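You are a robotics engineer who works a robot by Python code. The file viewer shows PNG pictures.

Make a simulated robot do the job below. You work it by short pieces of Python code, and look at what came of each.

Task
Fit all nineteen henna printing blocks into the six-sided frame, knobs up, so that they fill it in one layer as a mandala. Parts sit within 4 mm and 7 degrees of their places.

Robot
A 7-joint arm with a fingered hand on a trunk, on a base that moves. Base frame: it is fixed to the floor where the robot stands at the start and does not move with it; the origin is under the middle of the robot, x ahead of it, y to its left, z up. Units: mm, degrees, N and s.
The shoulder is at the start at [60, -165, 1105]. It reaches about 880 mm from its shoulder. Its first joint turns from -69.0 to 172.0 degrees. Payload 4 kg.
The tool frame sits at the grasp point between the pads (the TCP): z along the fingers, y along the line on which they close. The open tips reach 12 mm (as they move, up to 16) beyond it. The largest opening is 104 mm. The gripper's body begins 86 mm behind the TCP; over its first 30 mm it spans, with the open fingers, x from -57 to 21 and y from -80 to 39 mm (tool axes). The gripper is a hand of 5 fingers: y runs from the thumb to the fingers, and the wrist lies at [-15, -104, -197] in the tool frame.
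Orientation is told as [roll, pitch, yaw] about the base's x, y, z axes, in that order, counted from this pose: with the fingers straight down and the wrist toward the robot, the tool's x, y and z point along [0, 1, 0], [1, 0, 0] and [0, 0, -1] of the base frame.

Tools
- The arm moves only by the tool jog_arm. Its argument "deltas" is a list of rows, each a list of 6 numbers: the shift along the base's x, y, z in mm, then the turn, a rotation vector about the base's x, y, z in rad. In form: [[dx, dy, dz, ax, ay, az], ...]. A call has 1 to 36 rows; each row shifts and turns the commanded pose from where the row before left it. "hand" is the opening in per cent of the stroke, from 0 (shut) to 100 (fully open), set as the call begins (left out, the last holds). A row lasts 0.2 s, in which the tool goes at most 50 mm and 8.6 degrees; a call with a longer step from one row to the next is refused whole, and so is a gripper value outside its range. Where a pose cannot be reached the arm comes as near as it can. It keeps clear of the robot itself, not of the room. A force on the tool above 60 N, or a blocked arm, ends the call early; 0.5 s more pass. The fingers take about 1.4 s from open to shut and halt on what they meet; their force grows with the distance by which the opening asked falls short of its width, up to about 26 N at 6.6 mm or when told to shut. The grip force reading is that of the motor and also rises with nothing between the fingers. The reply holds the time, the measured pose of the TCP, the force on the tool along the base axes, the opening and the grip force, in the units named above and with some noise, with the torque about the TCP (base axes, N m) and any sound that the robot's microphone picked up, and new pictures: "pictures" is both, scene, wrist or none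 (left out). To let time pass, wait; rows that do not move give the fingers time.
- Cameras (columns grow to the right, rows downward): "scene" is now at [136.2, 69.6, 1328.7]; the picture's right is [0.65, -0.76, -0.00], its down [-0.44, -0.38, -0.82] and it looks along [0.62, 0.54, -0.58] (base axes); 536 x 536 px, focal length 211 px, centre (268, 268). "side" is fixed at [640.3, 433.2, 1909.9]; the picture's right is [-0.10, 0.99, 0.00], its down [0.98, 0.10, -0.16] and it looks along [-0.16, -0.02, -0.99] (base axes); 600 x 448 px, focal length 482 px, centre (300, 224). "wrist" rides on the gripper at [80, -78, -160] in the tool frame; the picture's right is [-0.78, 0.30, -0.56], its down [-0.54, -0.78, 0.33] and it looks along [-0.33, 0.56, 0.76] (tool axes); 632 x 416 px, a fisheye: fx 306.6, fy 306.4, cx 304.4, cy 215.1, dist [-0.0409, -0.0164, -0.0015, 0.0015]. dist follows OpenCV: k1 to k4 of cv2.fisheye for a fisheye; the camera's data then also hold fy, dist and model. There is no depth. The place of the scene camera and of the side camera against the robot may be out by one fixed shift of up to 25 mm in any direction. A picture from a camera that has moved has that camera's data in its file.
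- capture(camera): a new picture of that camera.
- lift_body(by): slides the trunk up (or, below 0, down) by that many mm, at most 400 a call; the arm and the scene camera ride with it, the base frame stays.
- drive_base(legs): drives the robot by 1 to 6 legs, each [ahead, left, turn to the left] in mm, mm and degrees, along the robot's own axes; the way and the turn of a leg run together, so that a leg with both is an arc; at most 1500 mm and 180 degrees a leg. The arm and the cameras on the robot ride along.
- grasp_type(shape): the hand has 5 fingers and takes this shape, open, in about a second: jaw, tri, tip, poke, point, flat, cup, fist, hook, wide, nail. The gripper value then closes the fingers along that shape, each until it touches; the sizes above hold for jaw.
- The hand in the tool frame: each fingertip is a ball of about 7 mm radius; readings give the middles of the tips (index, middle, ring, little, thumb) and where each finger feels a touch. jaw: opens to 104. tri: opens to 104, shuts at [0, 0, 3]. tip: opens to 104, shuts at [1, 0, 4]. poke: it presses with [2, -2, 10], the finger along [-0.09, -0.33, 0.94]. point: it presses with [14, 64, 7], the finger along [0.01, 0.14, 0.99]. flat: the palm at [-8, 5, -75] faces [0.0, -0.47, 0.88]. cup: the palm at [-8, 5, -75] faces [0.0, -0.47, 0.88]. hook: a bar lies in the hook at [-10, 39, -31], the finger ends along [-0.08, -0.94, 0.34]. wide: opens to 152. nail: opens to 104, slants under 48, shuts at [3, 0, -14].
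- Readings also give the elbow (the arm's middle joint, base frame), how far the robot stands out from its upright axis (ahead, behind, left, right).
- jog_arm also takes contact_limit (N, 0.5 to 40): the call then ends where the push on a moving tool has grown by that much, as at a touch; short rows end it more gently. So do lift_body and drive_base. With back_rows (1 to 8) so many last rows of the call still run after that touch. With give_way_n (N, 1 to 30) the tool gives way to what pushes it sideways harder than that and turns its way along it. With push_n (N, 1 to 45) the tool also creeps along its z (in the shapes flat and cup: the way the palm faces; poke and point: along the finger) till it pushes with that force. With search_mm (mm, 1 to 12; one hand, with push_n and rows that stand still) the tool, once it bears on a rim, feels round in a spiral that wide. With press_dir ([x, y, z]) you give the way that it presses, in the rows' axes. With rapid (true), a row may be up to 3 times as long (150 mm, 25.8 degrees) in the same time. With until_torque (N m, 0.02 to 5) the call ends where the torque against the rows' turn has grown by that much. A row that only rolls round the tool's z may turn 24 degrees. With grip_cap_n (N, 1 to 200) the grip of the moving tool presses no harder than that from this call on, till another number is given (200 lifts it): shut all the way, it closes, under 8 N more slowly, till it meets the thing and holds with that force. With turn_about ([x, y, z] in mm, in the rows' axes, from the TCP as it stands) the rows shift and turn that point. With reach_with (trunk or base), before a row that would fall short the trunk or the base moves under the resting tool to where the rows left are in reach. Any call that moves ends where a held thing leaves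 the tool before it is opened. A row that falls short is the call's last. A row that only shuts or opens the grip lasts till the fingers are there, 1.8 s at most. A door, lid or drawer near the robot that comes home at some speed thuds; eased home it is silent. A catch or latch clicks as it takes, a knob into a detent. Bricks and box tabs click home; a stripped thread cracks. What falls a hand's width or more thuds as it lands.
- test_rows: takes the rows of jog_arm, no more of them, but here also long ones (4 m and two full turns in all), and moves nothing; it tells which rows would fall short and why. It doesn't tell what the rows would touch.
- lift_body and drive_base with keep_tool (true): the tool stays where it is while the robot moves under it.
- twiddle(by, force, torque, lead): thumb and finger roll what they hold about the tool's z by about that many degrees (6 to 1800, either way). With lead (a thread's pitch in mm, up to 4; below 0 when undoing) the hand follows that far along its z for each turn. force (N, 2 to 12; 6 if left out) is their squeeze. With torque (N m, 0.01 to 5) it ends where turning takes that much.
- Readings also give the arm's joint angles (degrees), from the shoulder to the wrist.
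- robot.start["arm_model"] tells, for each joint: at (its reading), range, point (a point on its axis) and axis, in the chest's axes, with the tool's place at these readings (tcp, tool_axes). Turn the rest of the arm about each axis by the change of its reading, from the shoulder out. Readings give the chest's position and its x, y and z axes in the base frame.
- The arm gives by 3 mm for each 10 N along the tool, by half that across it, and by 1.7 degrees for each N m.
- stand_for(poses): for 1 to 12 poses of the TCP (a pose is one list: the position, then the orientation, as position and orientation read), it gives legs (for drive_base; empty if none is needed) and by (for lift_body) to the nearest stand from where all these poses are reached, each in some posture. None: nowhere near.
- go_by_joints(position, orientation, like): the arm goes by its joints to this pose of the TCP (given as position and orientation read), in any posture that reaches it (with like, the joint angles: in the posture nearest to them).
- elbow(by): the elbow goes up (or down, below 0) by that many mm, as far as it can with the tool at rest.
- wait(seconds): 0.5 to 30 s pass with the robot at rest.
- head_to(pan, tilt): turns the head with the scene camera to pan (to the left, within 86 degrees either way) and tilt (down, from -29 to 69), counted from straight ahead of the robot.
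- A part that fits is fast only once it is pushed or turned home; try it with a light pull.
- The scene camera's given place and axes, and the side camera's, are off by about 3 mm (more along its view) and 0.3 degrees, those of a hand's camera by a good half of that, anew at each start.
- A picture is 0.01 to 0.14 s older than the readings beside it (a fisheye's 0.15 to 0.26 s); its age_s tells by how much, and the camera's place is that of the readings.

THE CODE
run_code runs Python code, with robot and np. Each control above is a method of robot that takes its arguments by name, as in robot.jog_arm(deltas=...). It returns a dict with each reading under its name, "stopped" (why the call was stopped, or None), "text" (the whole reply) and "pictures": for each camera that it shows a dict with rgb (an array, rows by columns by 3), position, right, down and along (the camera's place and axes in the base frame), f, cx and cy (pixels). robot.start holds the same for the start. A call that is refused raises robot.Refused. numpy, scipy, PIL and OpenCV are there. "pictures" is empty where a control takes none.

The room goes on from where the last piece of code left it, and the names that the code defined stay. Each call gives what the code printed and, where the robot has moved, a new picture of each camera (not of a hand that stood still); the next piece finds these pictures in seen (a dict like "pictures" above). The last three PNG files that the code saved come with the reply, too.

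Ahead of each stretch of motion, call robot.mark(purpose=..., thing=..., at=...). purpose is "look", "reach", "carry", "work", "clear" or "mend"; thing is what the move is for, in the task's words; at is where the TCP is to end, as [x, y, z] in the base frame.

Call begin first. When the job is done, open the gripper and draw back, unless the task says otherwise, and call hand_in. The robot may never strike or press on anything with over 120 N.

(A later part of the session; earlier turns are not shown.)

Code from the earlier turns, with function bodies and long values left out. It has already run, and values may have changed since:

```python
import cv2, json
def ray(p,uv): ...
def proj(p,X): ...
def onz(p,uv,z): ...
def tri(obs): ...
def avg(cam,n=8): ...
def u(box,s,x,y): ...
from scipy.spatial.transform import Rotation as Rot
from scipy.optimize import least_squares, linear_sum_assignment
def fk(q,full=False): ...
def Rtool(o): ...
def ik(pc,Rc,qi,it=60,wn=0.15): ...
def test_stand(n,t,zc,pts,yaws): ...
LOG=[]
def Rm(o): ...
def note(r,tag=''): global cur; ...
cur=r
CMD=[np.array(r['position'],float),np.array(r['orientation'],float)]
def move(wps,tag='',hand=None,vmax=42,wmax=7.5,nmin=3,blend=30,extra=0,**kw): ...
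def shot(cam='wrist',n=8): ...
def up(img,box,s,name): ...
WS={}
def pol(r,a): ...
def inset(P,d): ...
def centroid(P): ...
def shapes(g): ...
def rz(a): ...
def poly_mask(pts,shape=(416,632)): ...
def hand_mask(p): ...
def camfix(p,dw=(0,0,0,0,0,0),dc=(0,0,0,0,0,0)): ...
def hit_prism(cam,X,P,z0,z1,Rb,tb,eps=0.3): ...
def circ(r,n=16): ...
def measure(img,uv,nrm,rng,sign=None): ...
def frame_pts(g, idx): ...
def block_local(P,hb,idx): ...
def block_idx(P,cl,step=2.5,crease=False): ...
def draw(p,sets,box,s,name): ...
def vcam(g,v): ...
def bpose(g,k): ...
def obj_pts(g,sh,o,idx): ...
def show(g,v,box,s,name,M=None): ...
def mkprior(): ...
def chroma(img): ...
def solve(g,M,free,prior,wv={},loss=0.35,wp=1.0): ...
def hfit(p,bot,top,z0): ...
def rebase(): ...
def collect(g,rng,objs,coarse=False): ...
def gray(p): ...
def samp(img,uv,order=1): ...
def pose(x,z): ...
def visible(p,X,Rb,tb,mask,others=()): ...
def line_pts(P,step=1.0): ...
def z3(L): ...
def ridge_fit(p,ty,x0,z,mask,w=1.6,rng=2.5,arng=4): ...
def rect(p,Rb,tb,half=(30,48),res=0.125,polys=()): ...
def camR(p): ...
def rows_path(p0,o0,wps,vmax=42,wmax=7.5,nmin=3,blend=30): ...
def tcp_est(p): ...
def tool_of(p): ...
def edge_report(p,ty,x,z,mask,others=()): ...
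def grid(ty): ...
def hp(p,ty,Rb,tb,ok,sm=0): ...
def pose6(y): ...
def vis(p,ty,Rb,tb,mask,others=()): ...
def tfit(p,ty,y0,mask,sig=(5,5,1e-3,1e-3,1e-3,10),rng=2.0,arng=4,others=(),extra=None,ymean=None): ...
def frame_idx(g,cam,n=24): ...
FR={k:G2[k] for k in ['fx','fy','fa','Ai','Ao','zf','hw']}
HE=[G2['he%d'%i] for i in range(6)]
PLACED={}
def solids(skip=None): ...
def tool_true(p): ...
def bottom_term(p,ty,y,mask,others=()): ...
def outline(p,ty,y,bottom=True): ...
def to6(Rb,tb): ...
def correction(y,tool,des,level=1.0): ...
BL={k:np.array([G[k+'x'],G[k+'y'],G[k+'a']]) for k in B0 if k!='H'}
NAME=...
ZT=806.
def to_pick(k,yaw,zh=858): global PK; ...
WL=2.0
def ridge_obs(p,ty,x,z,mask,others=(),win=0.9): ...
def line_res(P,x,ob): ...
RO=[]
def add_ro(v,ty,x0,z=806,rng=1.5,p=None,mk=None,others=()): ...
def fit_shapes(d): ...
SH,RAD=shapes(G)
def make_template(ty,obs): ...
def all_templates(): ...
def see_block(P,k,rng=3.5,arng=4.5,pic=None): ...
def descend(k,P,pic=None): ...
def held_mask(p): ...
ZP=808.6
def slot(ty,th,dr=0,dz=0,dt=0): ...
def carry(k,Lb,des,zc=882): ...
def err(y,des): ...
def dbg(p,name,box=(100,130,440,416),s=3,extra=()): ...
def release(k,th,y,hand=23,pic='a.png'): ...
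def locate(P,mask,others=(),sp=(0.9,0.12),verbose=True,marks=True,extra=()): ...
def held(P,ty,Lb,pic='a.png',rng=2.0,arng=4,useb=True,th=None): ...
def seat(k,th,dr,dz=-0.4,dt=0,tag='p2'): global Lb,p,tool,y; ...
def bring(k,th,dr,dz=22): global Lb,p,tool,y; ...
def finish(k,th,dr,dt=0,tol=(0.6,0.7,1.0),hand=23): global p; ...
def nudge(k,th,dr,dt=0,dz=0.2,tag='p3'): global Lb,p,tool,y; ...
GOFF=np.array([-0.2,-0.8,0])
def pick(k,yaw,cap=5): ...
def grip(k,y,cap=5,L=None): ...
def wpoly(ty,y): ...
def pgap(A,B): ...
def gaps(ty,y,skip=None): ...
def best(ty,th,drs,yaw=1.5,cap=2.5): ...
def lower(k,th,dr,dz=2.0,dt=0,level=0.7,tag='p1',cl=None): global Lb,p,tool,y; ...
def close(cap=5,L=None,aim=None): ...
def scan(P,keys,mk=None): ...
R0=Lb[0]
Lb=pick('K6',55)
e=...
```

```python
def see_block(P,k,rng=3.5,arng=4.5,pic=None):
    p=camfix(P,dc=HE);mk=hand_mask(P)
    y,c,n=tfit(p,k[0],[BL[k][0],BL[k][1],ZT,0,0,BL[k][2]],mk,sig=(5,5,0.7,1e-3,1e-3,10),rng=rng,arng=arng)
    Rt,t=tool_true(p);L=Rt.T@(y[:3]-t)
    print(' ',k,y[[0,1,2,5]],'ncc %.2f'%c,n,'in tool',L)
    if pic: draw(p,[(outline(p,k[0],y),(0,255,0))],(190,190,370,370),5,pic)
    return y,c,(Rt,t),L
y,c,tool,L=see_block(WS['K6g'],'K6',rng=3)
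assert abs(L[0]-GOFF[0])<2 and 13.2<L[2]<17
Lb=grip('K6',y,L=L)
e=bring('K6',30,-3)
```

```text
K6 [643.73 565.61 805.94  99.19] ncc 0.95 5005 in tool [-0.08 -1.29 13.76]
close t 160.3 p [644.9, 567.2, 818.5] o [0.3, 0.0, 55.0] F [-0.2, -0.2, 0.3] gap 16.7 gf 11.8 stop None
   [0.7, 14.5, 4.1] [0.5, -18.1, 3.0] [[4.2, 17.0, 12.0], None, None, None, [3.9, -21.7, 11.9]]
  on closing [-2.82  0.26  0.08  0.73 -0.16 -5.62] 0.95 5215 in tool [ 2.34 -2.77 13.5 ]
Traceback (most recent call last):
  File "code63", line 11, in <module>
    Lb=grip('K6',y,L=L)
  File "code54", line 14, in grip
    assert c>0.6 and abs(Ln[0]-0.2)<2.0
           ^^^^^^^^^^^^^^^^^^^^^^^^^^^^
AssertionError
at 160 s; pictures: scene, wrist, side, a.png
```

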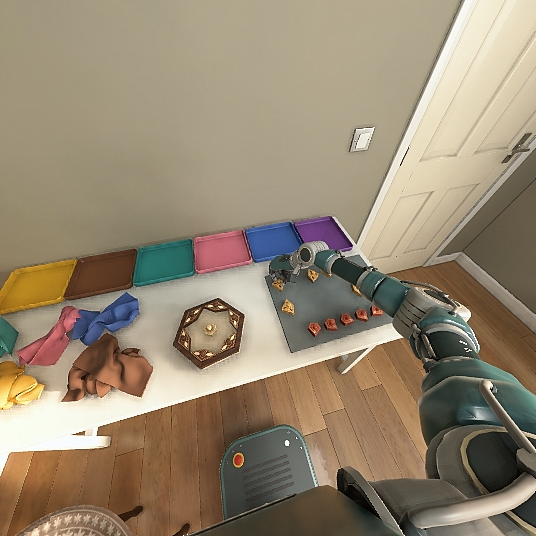

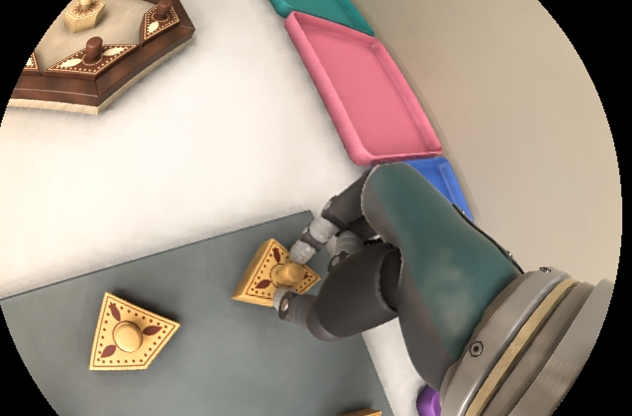

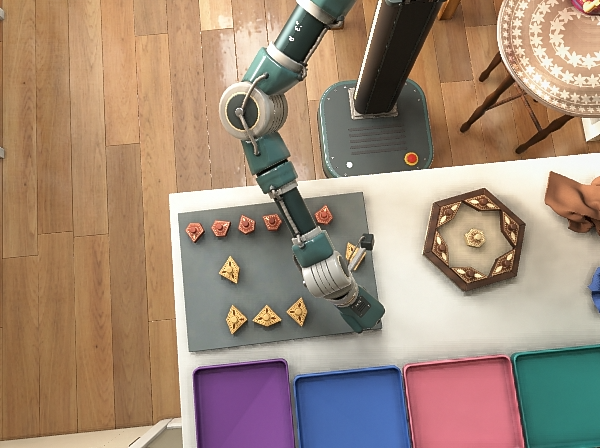

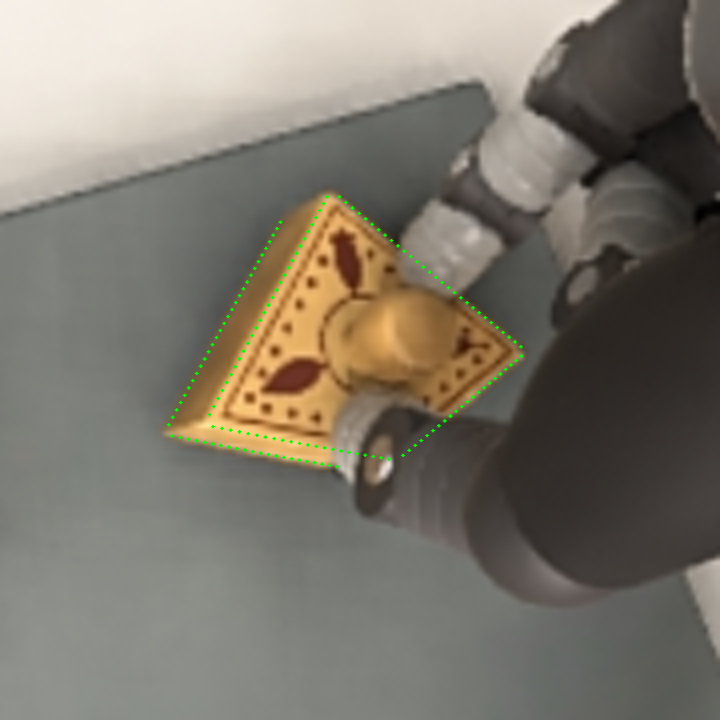

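```python
GZ=16.5
robot.mark(purpose='mend',thing=NAME['K'],at=[643.,566.,822.])
d=Rtool(CMD[1])@np.array([2.34-GOFF[0],-2.77-GOFF[1],0]);d[2]=3.0
rows=[[0]*6]+rows_path(CMD[0],CMD[1],[(CMD[0]+d,CMD[1])],nmin=3)+[[0]*6]*2
r=note(robot.jog_arm(deltas=rows,hand=23),'reopen');CMD[0]=CMD[0]+d
BL['K6']=np.array([641,566,93.6])
P=shot(n=10);y,c,tool,L=see_block(P,'K6',rng=3)
if c>0.6 and abs(L[0]-GOFF[0])<2 and 15<L[2]<18:
    Lb=grip('K6',y,L=L)
```

```text
reopen t 162.1 p [640.9, 566.4, 820.9] o [0.2, 0.0, 55.1] F [-0.7, 0.4, 0.3] gap 23.3 gf 0.1 stop None
  K6 [641.66 569.14 806.17  92.99] ncc 0.95 5842 in tool [-0.09  1.02 16.33]
close t 163.4 p [643.5, 568.3, 821.4] o [0.2, 0.0, 55.1] F [0.4, 0.0, -0.3] gap 12.5 gf 12.7 stop None
   [1.5, 10.5, 2.9] [-0.4, -11.3, 2.8] [[1.1, 7.1, 2.4], None, None, None, [-0.1, -6.1, 3.0]]
  on closing [ 1.6  -0.07  0.03 -0.72  1.16  4.78] 0.95 4705 in tool [-0.04  0.59 16.55]
at 163 s; pictures: scene, wrist, side, a.png
```

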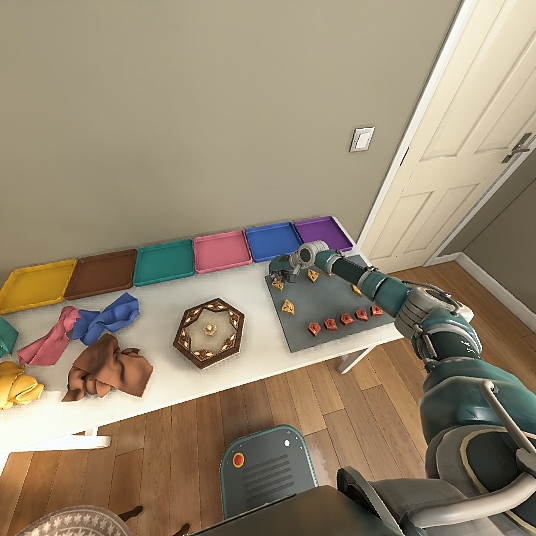

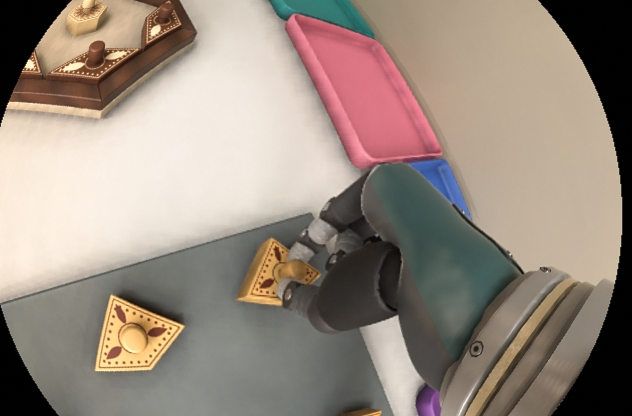

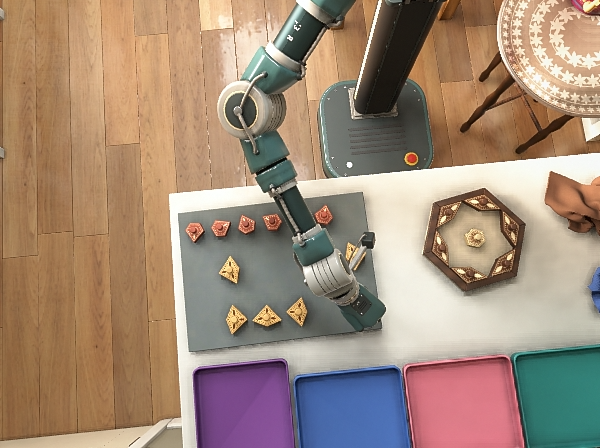

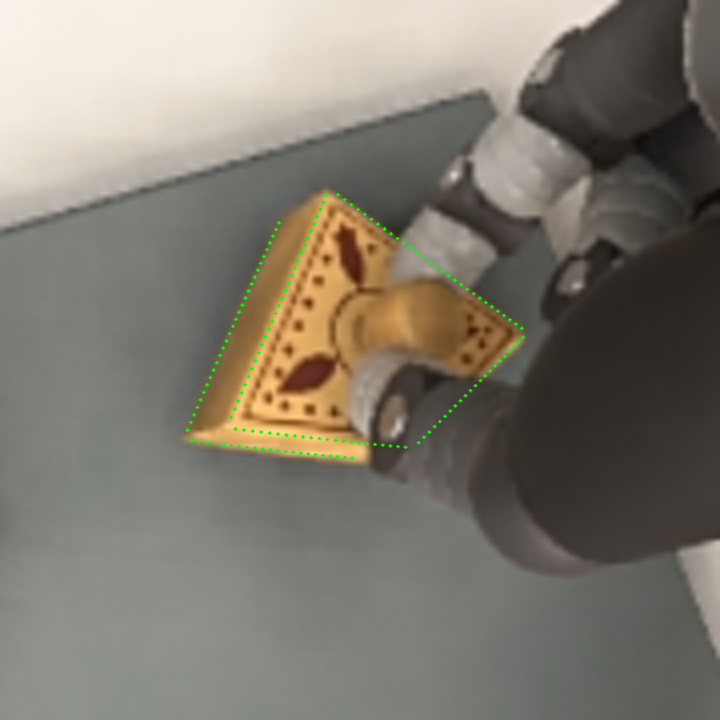

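```python
def descend(k,P,pic=None):
    y,c,(Rt,t),L=see_block(P,k)
    assert c>0.6
    BL[k]=y[[0,1,5]]
    tg=y[:3]-Rt@np.array([GOFF[0],GOFF[1],GZ])
    pn=CMD[0]+tg-t
    r=move([(np.r_[pn[:2],pn[2]+20],CMD[1].copy()),(pn,CMD[1].copy())],'down'+k,vmax=13,blend=8,extra=2)
    P=shot(n=10);WS[k+'g']=P
    return see_block(P,k,rng=3,arng=1.5,pic=pic)
def pick(k,yaw,cap=5):
    P=to_pick(k,yaw)
    y,c,tool,L=descend(k,P,'a.png')
    if not(c>0.6 and abs(L[0]-GOFF[0])<2 and abs(L[1]-GOFF[1])<3 and 14.8<L[2]<18.2): print('NOT CLOSED');return None
    return grip(k,y,cap,L)
GOFF=np.array([-0.2,-0.3,0]);HANDC=[10,18]
e=bring('K6',30,-3)
print(gaps('K',slot('K',30,-2.5)),gaps('K',slot('K',30,1.0)))
e=lower('K6',30,-2.3,cl=3)
```

```text
place yaw 39.8
carryK6 t 168.0 p [475.0, 874.7, 845.2] o [0.1, 0.0, 40.0] F [-0.3, -0.5, -0.8] gap 11.1 gf 7.7 stop None
  cam [-1.73  0.63  0.8  -0.27  0.01 -0.11] n 78 mad 0.25 H[-0.6  0.1  0.1] R4[-0.5  0.1  0.1] R3[-0.3 -0.3  0.1] R2[-0.3 -0.2  0.3] R5[-0.7 -0.1 -0.1] R1[-0.4  0.1 -0.2]
  held [473.97 876.37 830.27  -1.57   1.41  80.69] ncc 0.95 n 4769 +bottom [473.76 876.37 830.53  -1.54   1.84  80.63] 48 in tool [ 0.66  0.53 16.25]
  ERR radial -1.33 tang 2.68 z 21.93 tilt -1.5 1.8 yaw -1.86
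{'wall': 3.34, 'R4': 3.36, 'R1': 3.09} {'wall': -0.16, 'R4': 0.96, 'R1': 0.69}
  shift [  2.2   -1.63 -19.95] turn [ 1.11 -1.26  1.86]
lowK6 t 170.7 p [476.2, 872.0, 826.8] o [0.2, -1.6, 41.9] F [0.2, -0.3, -0.8] gap 10.2 gf 7.3 stop None
  cam [-2.02  0.9  -0.57 -0.28  0.01 -0.01] n 69 mad 0.17 H[-0.7  0.1  0.1] R4[-0.6  0.1  0. ] R3[-0.4 -0.3 -0. ] R2[-0.  -0.3 -0.8] R5[-0.7  0.1 -0.1] R1[-0.5  0.3  0.1]
  held [475.61 875.18 810.87  -1.12   2.15  87.35] ncc 0.93 n 4771 in tool [ 1.46  0.31 16.32]
  turned in hand [ 1.52  0.85 -5.  ] {'wall': 3.21, 'R4': 1.1, 'R1': 1.28}
  ERR radial -2.27 tang 0.69 z 2.27 tilt -1.1 2.2 yaw 4.87
at 171 s; pictures: scene, wrist, side, b.png, a.png
```

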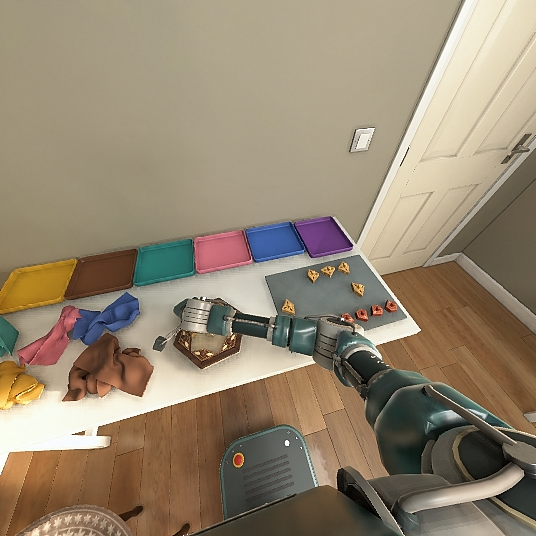

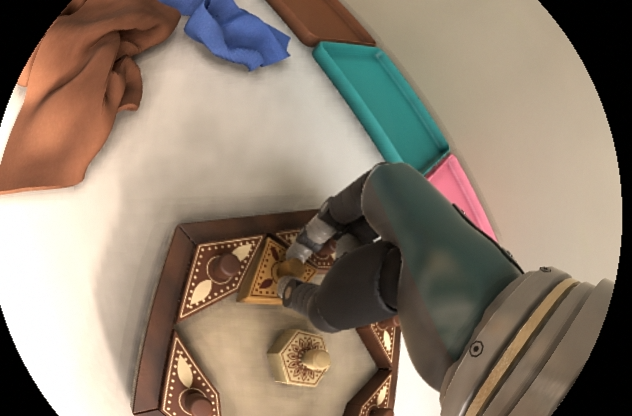

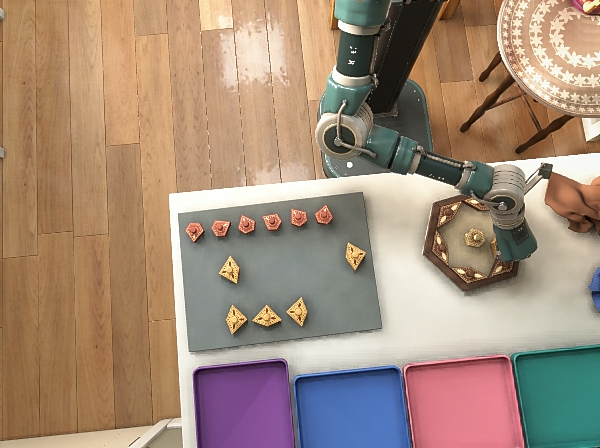

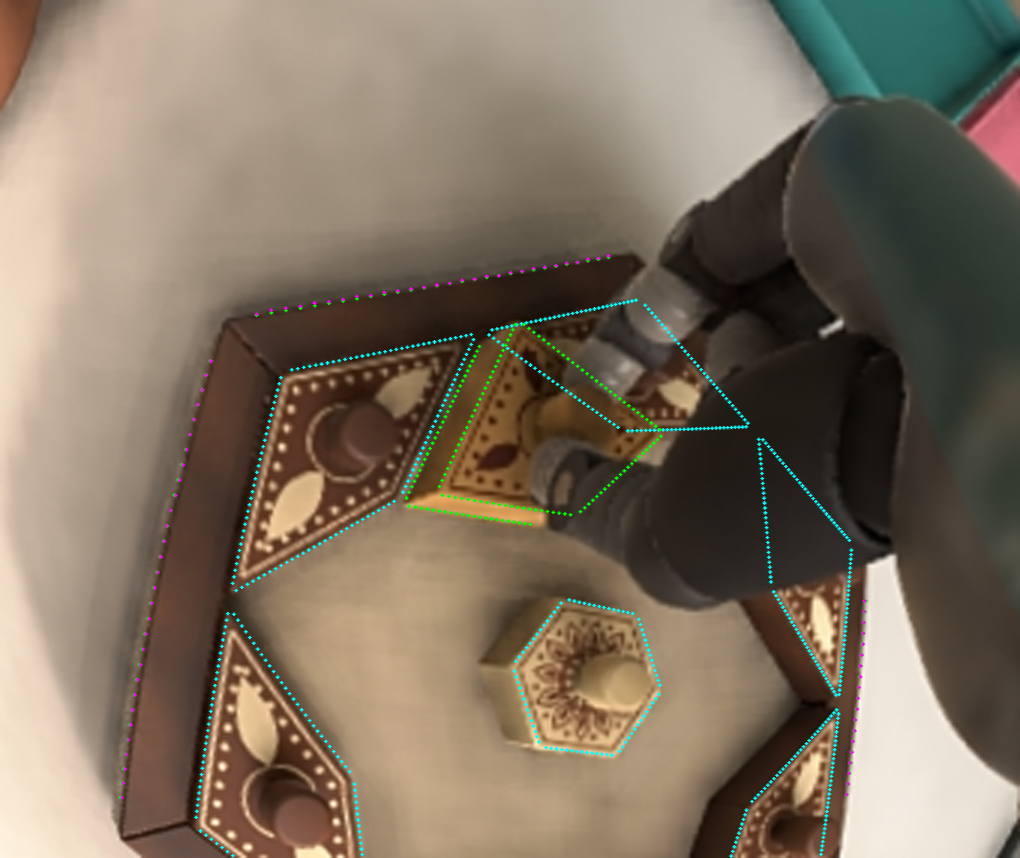

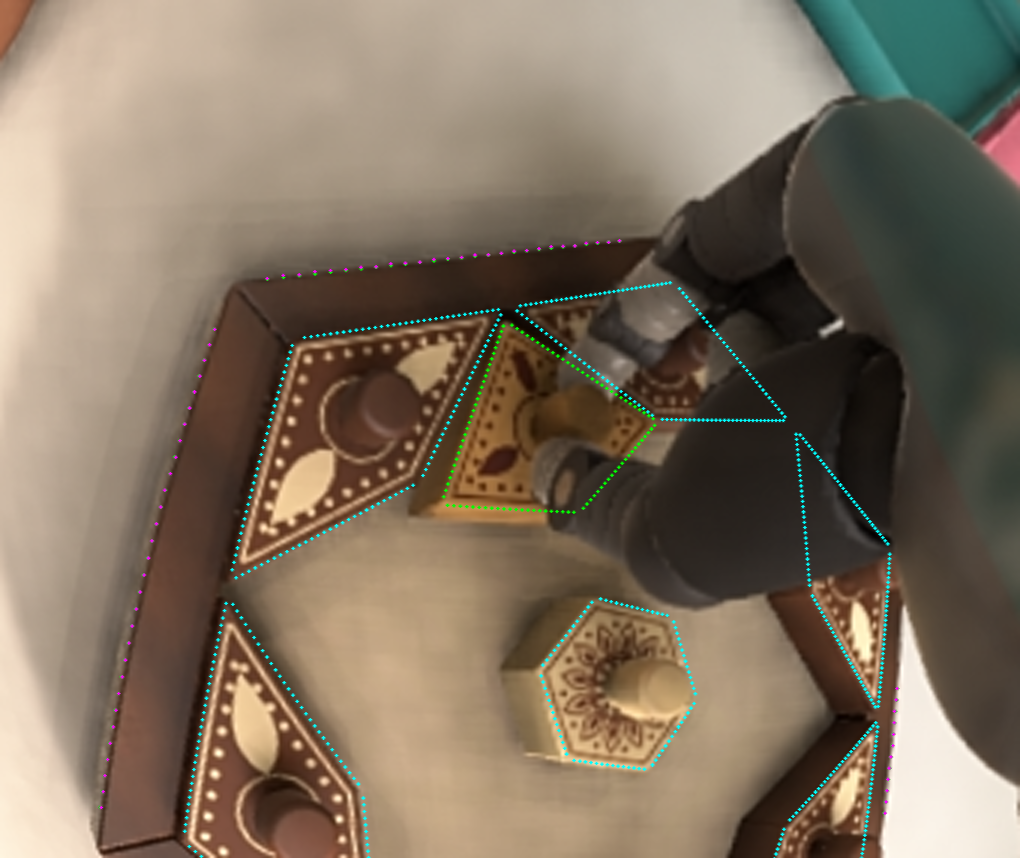

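```python
for tag,l in LOG[-22:]:
    print(tag.ljust(9),l['time'],l['finger_gap'],l['gripper_force'],l['fingertips'][0],l['fingertips'][4],l.get('touch'))
def frame_idx(g,cam,n=24):
    out=[]
    for k in range(6):
        nv=pol(1,g['fa']+60*k+30); dd=(cam[:2]-[g['fx'],g['fy']])@nv
        for s in np.linspace(0.06,0.94,n):
            if not(-4<dd-g['Ao']<45): out.append([k,1,0 if dd>g['Ao'] else 1,s])
            if abs(dd-g['Ai'])>25 and len(PLACED)<7: out.append([k,0,0 if dd<g['Ai'] else 1,s])
    return np.array(out)
import inspect
def locate(P,mask,others=(),sp=(1.8,0.15),verbose=True):
    p0=camfix(P,dc=HE);gray(p0);d=np.zeros(6);H,Wd=mask.shape;sg=np.array([sp[0]]*3+[sp[1]]*3)
    md=cv2.dilate(mask.astype(np.uint8),np.ones((7,7),np.uint8))>0;LM=[]
    for it,rng in enumerate((3,1.5,1.0)):
        p=camfix(p0,dw=d);idx=frame_idx(FR,p['position'],24);X=frame_pts(FR,idx);i2=idx.copy();i2[:,-1]+=0.01
        uv=proj(p,X);t=proj(p,frame_pts(FR,i2))-uv;t/=np.linalg.norm(t,axis=1)[:,None];n=np.stack([-t[:,1],t[:,0]],1)
        ok=(uv[:,0]>5)&(uv[:,0]<Wd-6)&(uv[:,1]>5)&(uv[:,1]<H-6)
        ok[ok]&=~md[uv[ok,1].round().astype(int),uv[ok,0].round().astype(int)]
        for Pp,z0,z1,R2,t2 in others: ok&=~hit_prism(p['position'],X,Pp,z0,z1,R2,t2,-3)
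        off,st=measure(P['rgb'],uv[ok],n[ok],rng);gd=st>5
        Xo=X[ok][gd];no=n[ok][gd];uo=(uv[ok]+n[ok]*off[:,None])[gd]
        if it==1:
            for k,y in PLACED.items():
                oth=[o for o in others if not(np.allclose(o[4],y[:3])) and not (o[1]<0 and abs(o[4][2]-ZP)<1)]
                yy,c,nn_=tfit(p,k[0],y,mask,rng=2.0,arng=1.5 if k[0] in 'KR' else 2,others=oth)
                if c>0.65 and nn_>1200:
                    okk=vis(p,k[0],*pose6(yy),mask,oth);Lg=grid(k[0])[0][okk];m=Lg.mean(0);w_,v_=np.linalg.eigh(np.cov(Lg.T))
                    Lg=z3(np.array([m+s*1.4*np.sqrt(w_[j])*v_[:,j] for j in(0,1) for s in(-1,1)]))
                    Rb,tb=pose6(yy);R2,t2=pose6(y);LM.append((k,Lg@R2.T+t2,proj(p,Lg@Rb.T+tb),Lg,min(1,nn_/3500)))
        def res(d):
            q=camfix(p0,dw=d);e=((proj(q,Xo)-uo)*no).sum(1);out=[np.sign(e)*np.sqrt(np.log1p((e/0.3)**2))*0.5,d/sg]
            for k,Xk,uk,Lg,w in LM:
                e=(proj(q,Xk)-uk).ravel();out.append(w*np.sign(e)*np.sqrt(np.log1p((e/0.5)**2))*1.5)
            return np.concatenate(out)
        s=least_squares(res,d);d=s.x
    p=camfix(p0,dw=d);e=((proj(p,Xo)-uo)*no).sum(1);p['now']={}
    for k,Xk,uk,Lg,w in LM:
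        y=PLACED[k];f=lambda x:(proj(p,Lg@rz(x[2]).T+[x[0],x[1],y[2]])-uk).ravel()
        x=least_squares(f,y[[0,1,5]]).x;p['now'][k]=(x,w)
    dv={k:v[0]-PLACED[k][[0,1,5]] for k,v in p['now'].items()}
    if verbose: print('  cam',d,'n',len(e),'mad %.2f'%np.median(np.abs(e)),'blocks',len(dv),' '.join('%s%s'%(k,np.round(v,1)) for k,v in dv.items() if np.hypot(*v[:2])>0.25 or abs(v[2])>0.4))
    p['dbg']=(proj(p,Xo),uo)
    return p
p,y,tool,Lb=held(WS['K6p1'],'K',Lb,rng=1,arng=3,useb=False);e=err(y,slot('K',30));print(gaps('K',y))
```

```text
open      113.5 23.5 0.0 [-0.6, 18.5, 4.2] [0.8, -20.7, 2.4] None
hoverR5   118.7 23.5 0.0 [-0.6, 18.5, 4.2] [0.8, -20.7, 2.4] None
downR5    120.6 23.5 0.1 [-0.6, 18.5, 4.2] [0.8, -20.7, 2.4] None
close     122.1 5.6 5.0 [1.4, 10.2, 5.4] [-0.5, -13.9, 3.0] [[1.0, 7.1, 5.2], None, None, None, [1.0, -8.3, 3.8]]
carryR5   128.0 5.4 5.0 [1.4, 10.2, 5.4] [-0.5, -13.9, 3.0] [[0.8, 4.7, 4.6], None, None, None, [0.7, -7.9, 3.9]]
lowR5     130.3 7.1 5.0 [1.4, 10.2, 5.4] [-0.5, -13.9, 3.0] [[1.0, 4.8, 5.0], None, None, None, [1.4, -7.3, 2.7]]
setR5     131.8 7.2 5.1 [1.4, 10.2, 5.4] [-0.5, -13.9, 3.0] [[1.1, 4.3, 4.7], None, None, None, [0.5, -7.0, 3.2]]
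open      133.5 25.6 0.1 [0.3, 20.3, 3.8] [0.3, -20.1, 3.0] None
hoverR1   139.2 25.6 0.0 [0.1, 18.6, 3.7] [0.3, -20.1, 3.0] None
downR1    141.0 25.6 0.1 [0.1, 18.6, 3.7] [0.3, -20.1, 3.0] None
close     142.7 10.3 6.4 [2.1, 9.6, 3.3] [-0.4, -13.3, 3.1] [[2.3, 5.9, 4.3], None, None, None, [1.3, -7.7, 2.8]]
carryR1   147.9 11.3 7.6 [0.8, 10.5, 2.8] [-0.4, -13.3, 3.1] [[0.4, 5.3, 4.2], None, None, None, [0.8, -7.5, 2.9]]
lowR1     150.3 11.3 7.4 [0.8, 10.5, 2.8] [-0.4, -13.3, 3.1] [[0.7, 6.0, 4.3], None, None, None, [0.5, -6.1, 2.7]]
setR1     151.8 11.3 6.8 [0.8, 10.5, 2.8] [-0.4, -13.3, 3.1] [[1.0, 5.0, 3.4], None, None, None, [0.9, -6.3, 3.5]]
open      153.5 23.2 0.1 [0.5, 19.2, 3.8] [-0.9, -19.9, 3.1] None
hoverK6   156.9 23.2 0.2 [0.5, 19.2, 3.8] [-0.9, -19.9, 3.1] None
downK6    158.8 23.3 0.0 [0.5, 19.2, 3.8] [-0.9, -19.9, 3.1] [None, None, None, None, [4.1, -21.4, 11.8]]
close     160.3 16.7 11.8 [0.7, 14.5, 4.1] [0.5, -18.1, 3.0] [[4.2, 17.0, 12.0], None, None, None, [3.9, -21.7, 11.9]]
reopen    162.1 23.3 0.1 [0.1, 18.5, 4.5] [-0.7, -20.8, 3.4] None
close     163.4 12.5 12.7 [1.5, 10.5, 2.9] [-0.4, -11.3, 2.8] [[1.1, 7.1, 2.4], None, None, None, [-0.1, -6.1, 3.0]]
carryK6   168.0 11.1 7.7 [1.3, 12.4, 4.2] [0.1, -11.9, 2.4] [[1.1, 7.3, 3.6], None, None, None, [1.5, -6.2, 3.3]]
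lowK6     170.7 10.2 7.3 [1.3, 12.4, 4.2] [0.1, -10.9, 2.8] [[2.0, 7.0, 4.0], None, None, None, [1.3, -6.3, 2.6]]
  cam [-1.32  0.27 -0.85 -0.15  0.    0.04] n 31 mad 0.15 blocks 6 R2[ 0.3 -0.1 -0.8]
  held [476.35 875.03 810.58  -1.02   2.23  87.36] ncc 0.93 n 4769 in tool [ 1.46  0.31 16.34]
  ERR radial -2.32 tang -0.06 z 1.98 tilt -1.0 2.2 yaw 4.88
{'wall': 3.26, 'R4': 1.68, 'R1': 0.78}
at 171 s; pictures: a.png
```

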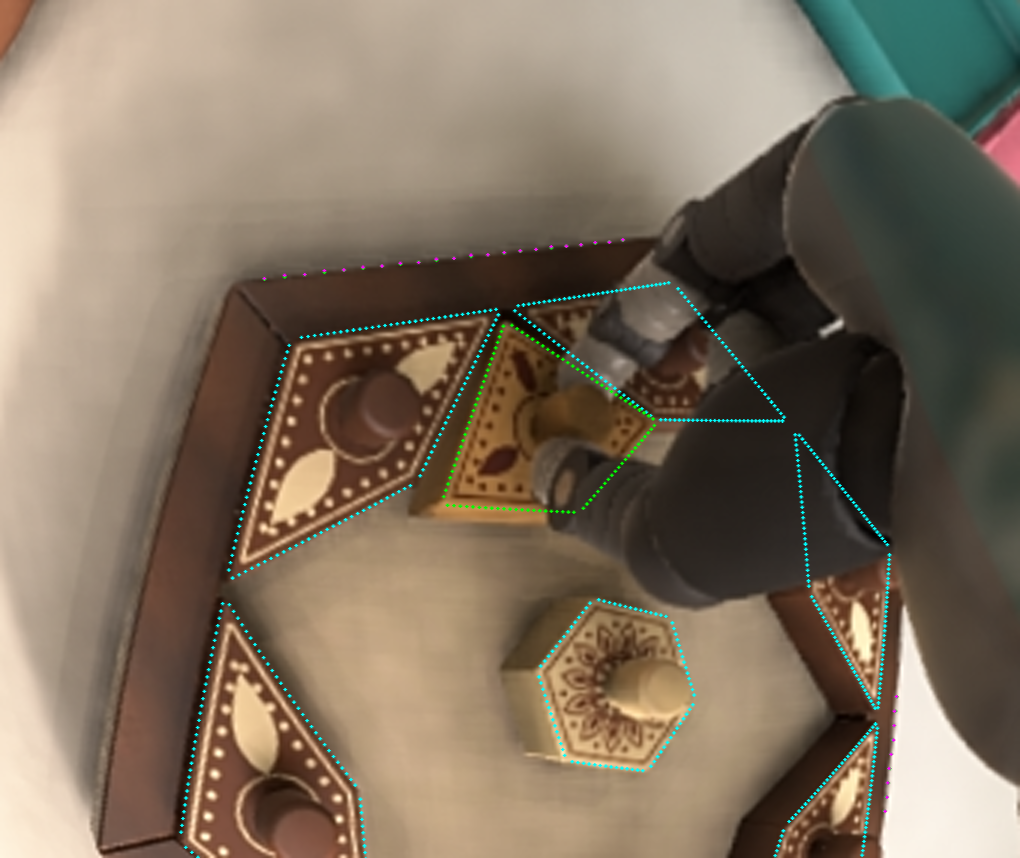

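```python
def seat(k,th,dr,dz=-0.3,dt=0,tag='p2',level=0.5):
    global p,y,tool,Lb
    pn,on=correction(y,tool,slot(k[0],th,dr,dz,dt),level=level);R0=Lb[0]
    w1=(np.r_[0.6*CMD[0][:2]+0.4*pn[:2],max(pn[2]+1.5,0.5*(CMD[0][2]+pn[2]))],on)
    r=move([w1,(np.r_[pn[:2],min(pn[2]+1.0,CMD[0][2])],on),(pn,on)],'set'+k,vmax=2.5,wmax=3,blend=0.5,extra=2,nmin=4);print('  mean F',r.get('mean force'))
    P=shot(n=12);WS[k+tag]=P
    p,y,tool,Lb=held(P,k[0],Lb,rng=1,arng=3,useb=False);print('  turned in hand',np.degrees(Rot.from_matrix(Lb[0]@R0.T).as_rotvec()),gaps(k[0],y))
    return err(y,slot(k[0],th))
HANDC=[11,200]
finish('K6',30,0.9,tol=(0.6,0.6,1.0))
```

```text
shift [-0.12  3.09 -2.28] turn [ 0.37 -1.18 -4.88]
setK6 t 173.0 p [476.6, 875.2, 824.8] o [-0.6, -2.8, 37.1] F [-0.7, -1.2, -0.4] gap 11.3 gf 7.5 stop None
  mean F [-0.25, -0.21, 0.26]
  cam [-0.37  1.7  -1.1  -0.11  0.03 -0.04] n 28 mad 0.15 blocks 6 R1[ 0.8 -0.1 -0.1]
  held [477.53 877.13 808.17   0.03   0.16  78.52] ncc 0.94 n 4770 in tool [ 0.56 -0.04 16.36]
  turned in hand [-0.92 -0.19  4.08] {'wall': 0.98, 'R4': 0.58, 'R1': -0.58}
  ERR radial -0.08 tang -0.96 z -0.43 tilt 0.0 0.2 yaw -3.96
NOT RELEASED
at 173 s; pictures: scene, wrist, side, a.png
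```

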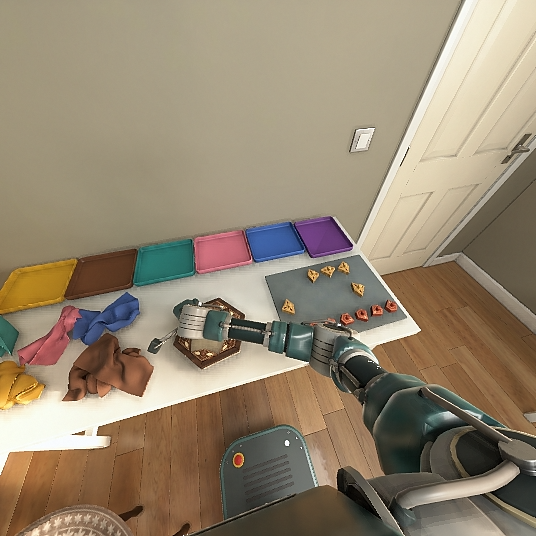

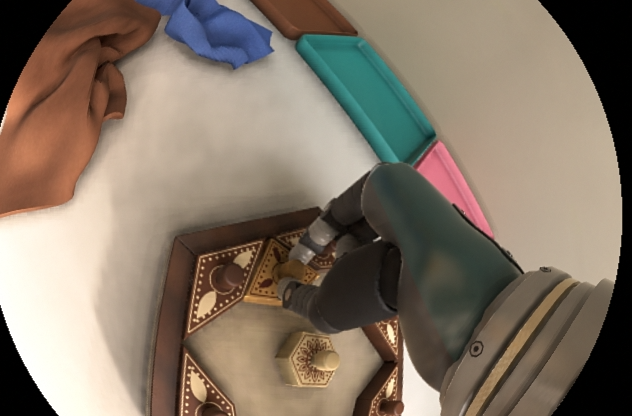

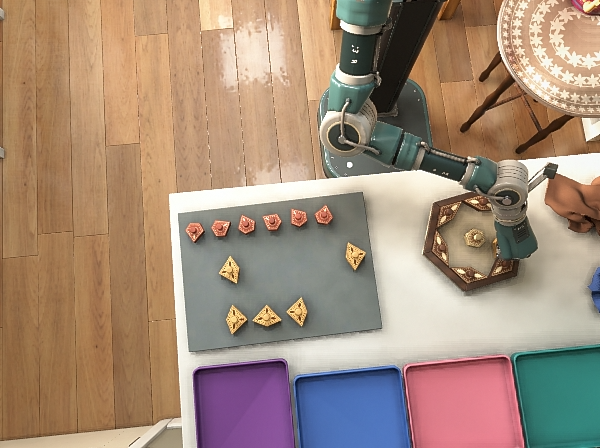

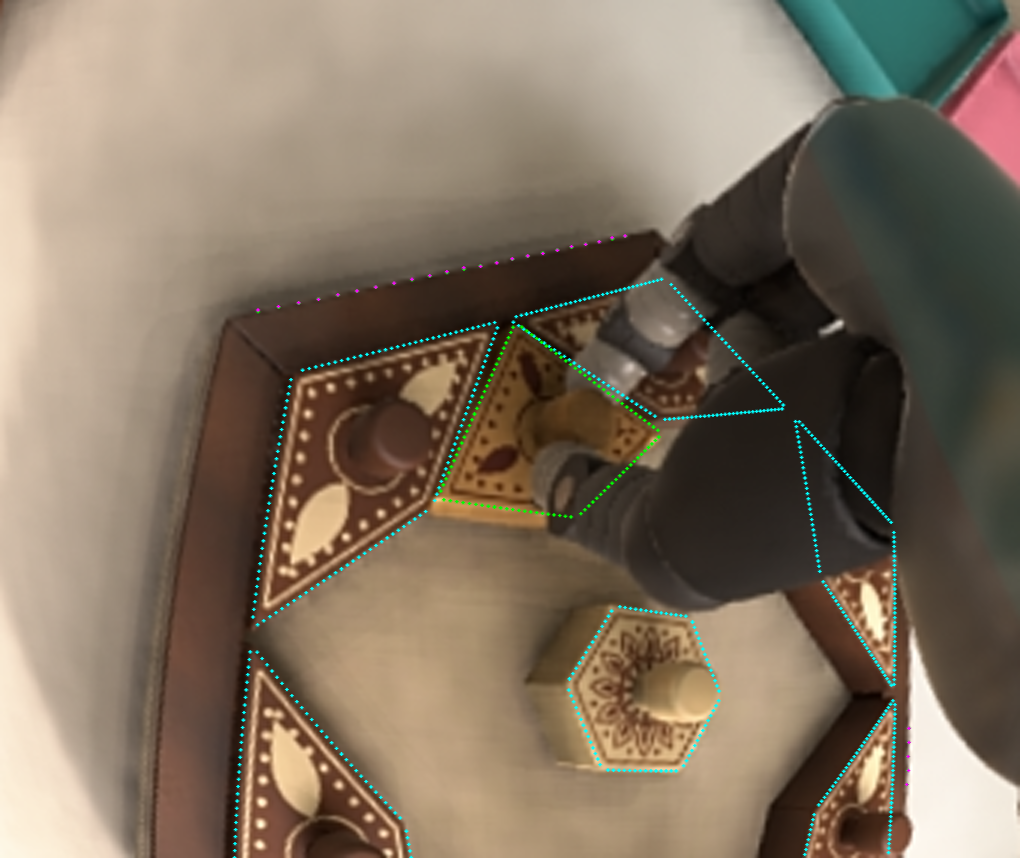

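```python
def update(p,keys=None,thr=0.3):
    for k,(x,w) in p['now'].items():
        d=x-PLACED[k][[0,1,5]]
        if (keys is not None and k in keys) or (keys is None and w>0.9): PLACED[k][[0,1,5]]+=d*(1 if (keys is not None or np.hypot(*d[:2])>thr) else 0.3)
update(p,['R1'])
e=nudge('K6',30,0.9,dz=0.4);print(gaps('K',y),cur['fingertips'][0],cur['fingertips'][4])
```

```text
shift [-0.77  1.07  0.4 ] turn [ 0.01 -0.    3.96]
homeK6 t 174.5 p [476.2, 876.1, 824.3] o [-0.4, -2.9, 40.7] F [0.0, 0.1, 1.7] gap 9.9 gf 2.4 stop None
  mean F [0.67, -0.54, 1.32]
  cam [-0.6   0.6  -1.4  -0.13  0.01 -0.  ] n 29 mad 0.18 blocks 6 R2[ 0.3 -0.1 -0.5]
  held [476.7  878.44 808.27   0.2    0.13  81.64] ncc 0.94 n 4780 in tool [ 0.64  0.23 16.47]
  ERR radial 1.11 tang 0.03 z -0.33 tilt 0.2 0.1 yaw -0.85
{'wall': -0.27, 'R4': 0.47, 'R1': 0.98} [1.3, 12.4, 4.2] [-0.3, -12.4, 3.0]
at 175 s; pictures: scene, wrist, side, a.png
```

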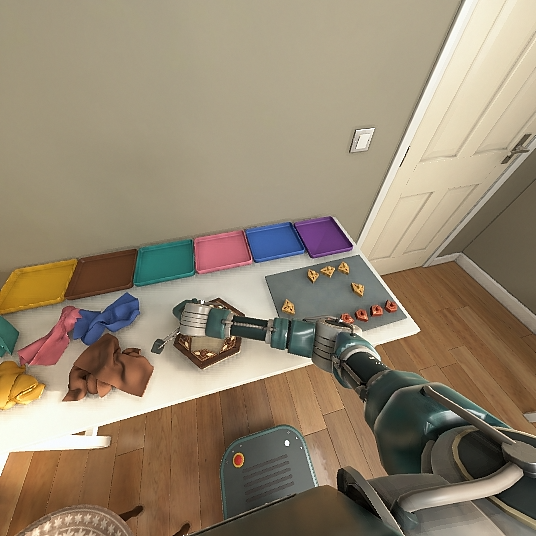

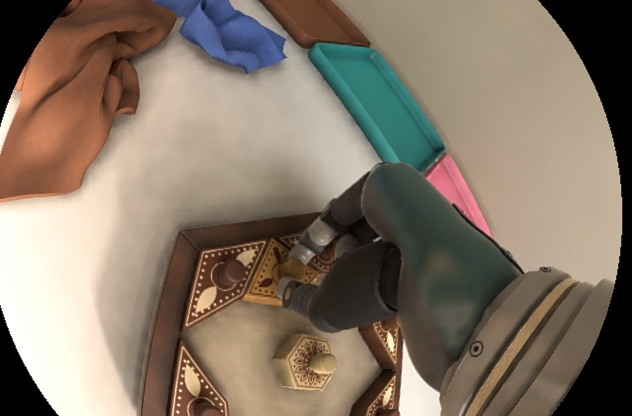

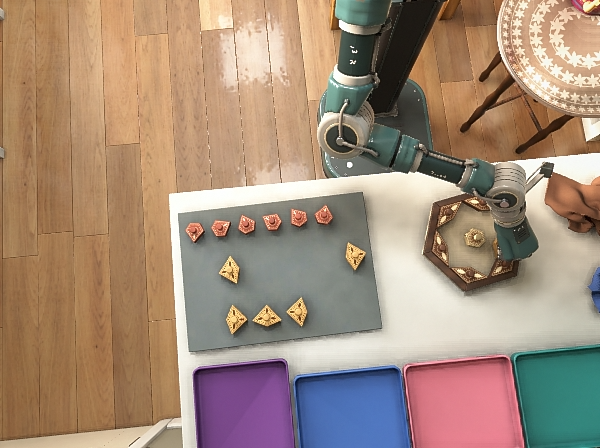

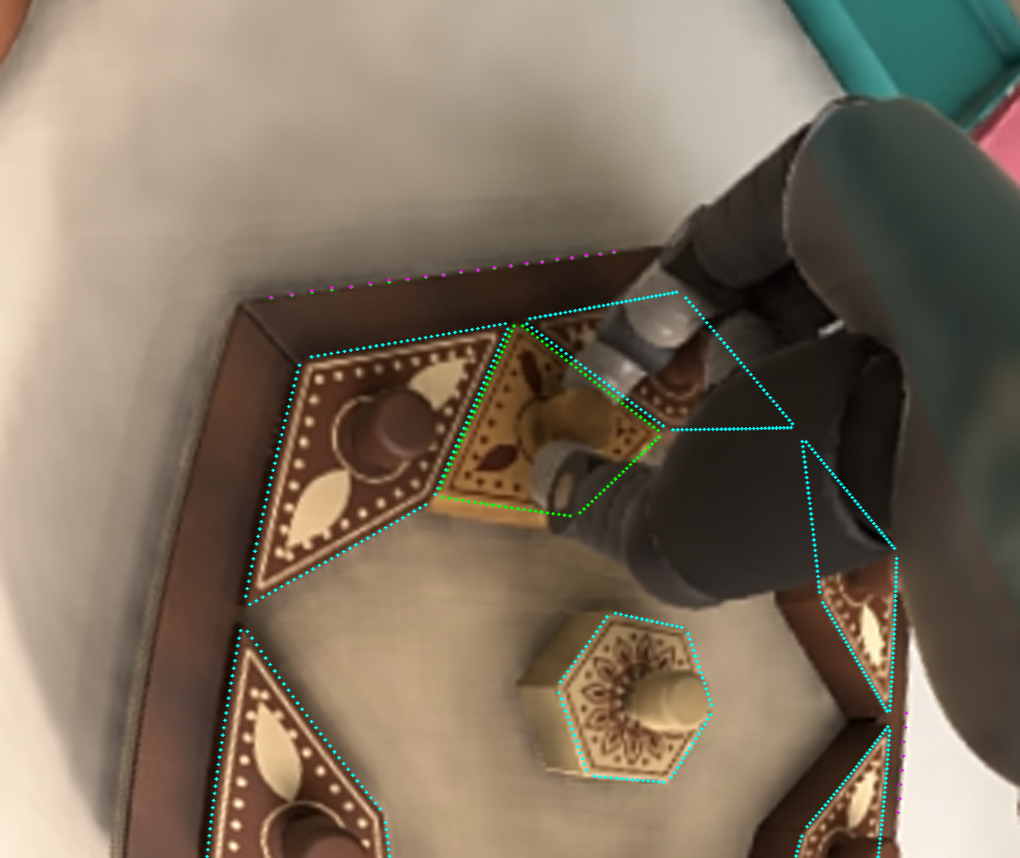

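```python
p=release('K6',30,y,pic='c.png')
Lb=pick('K2',-8)
if Lb is not None:
    assert cur['gripper_force']>2.0
    R0=Lb[0];e=bring('K2',150,-3);print(np.degrees(Rot.from_matrix(Lb[0]@R0.T).as_rotvec()))
```

```text
open t 176.4 p [476.1, 876.0, 823.8] o [-0.4, -2.9, 40.7] F [0.0, -0.3, -0.9] gap 22.0 gf 0.0 stop None
  cam [-0.49  0.62 -1.37 -0.12  0.   -0.01] n 28 mad 0.15 blocks 5 
  released [476.49 878.39  81.66] 0.94 5412
  ERR radial 1.03 tang 0.24 z 0.00 tilt 0.0 0.0 yaw -0.83
hoverK2 t 179.7 p [536.8, 541.8, 857.3] o [-0.1, 0.2, -7.6] F [0.2, 0.1, -0.5] gap 22.0 gf 0.1 stop None
  K2 [537.73 539.85 806.28 109.44] ncc 0.91 6443 in tool [-0.16 -0.65 52.39]
downK2 t 181.6 p [536.4, 541.0, 821.3] o [0.1, -0.2, -8.0] F [0.6, 0.0, 0.6] gap 22.0 gf 0.1 stop None
  K2 [537.54 540.71 806.02 109.68] ncc 0.93 4024 in tool [-0.14 -0.31 15.99]
close t 182.9 p [536.6, 540.9, 821.5] o [0.1, -0.2, -8.0] F [-0.2, 0.4, 0.4] gap 11.8 gf 5.2 stop None
   [1.0, 11.1, 4.0] [0.0, -13.7, 2.5] [[1.0, 5.2, 3.7], None, None, None, [1.4, -7.2, 3.5]]
  on closing [ 0.35  0.54  0.03 -0.25  0.11  0.07] 0.95 3972 in tool [ 0.46 -0.21 16.1 ]
  place yaw 84.7
carryK2 t 187.1 p [411.5, 791.0, 844.4] o [-0.1, 0.0, 84.8] F [-0.1, 0.2, -0.7] gap 7.6 gf 0.5 stop None
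  cam [ 0.49 -0.85 -0.37  0.02 -0.04 -0.  ] n 68 mad 0.07 blocks 5 
  held [ 410.43  789.12  829.13   -2.65   -0.58 -159.73] ncc 0.94 n 3942 +bottom [ 410.57  789.29  828.92   -2.25   -1.16 -159.61] 29 in tool [ 0.79 -1.35 16.38]
  ERR radial -2.09 tang 0.24 z 20.32 tilt -2.3 -1.2 yaw -2.10
[ 1.89 -0.98  2.16]
at 187 s; pictures: scene, wrist, side, c.png, a.png, b.png
```

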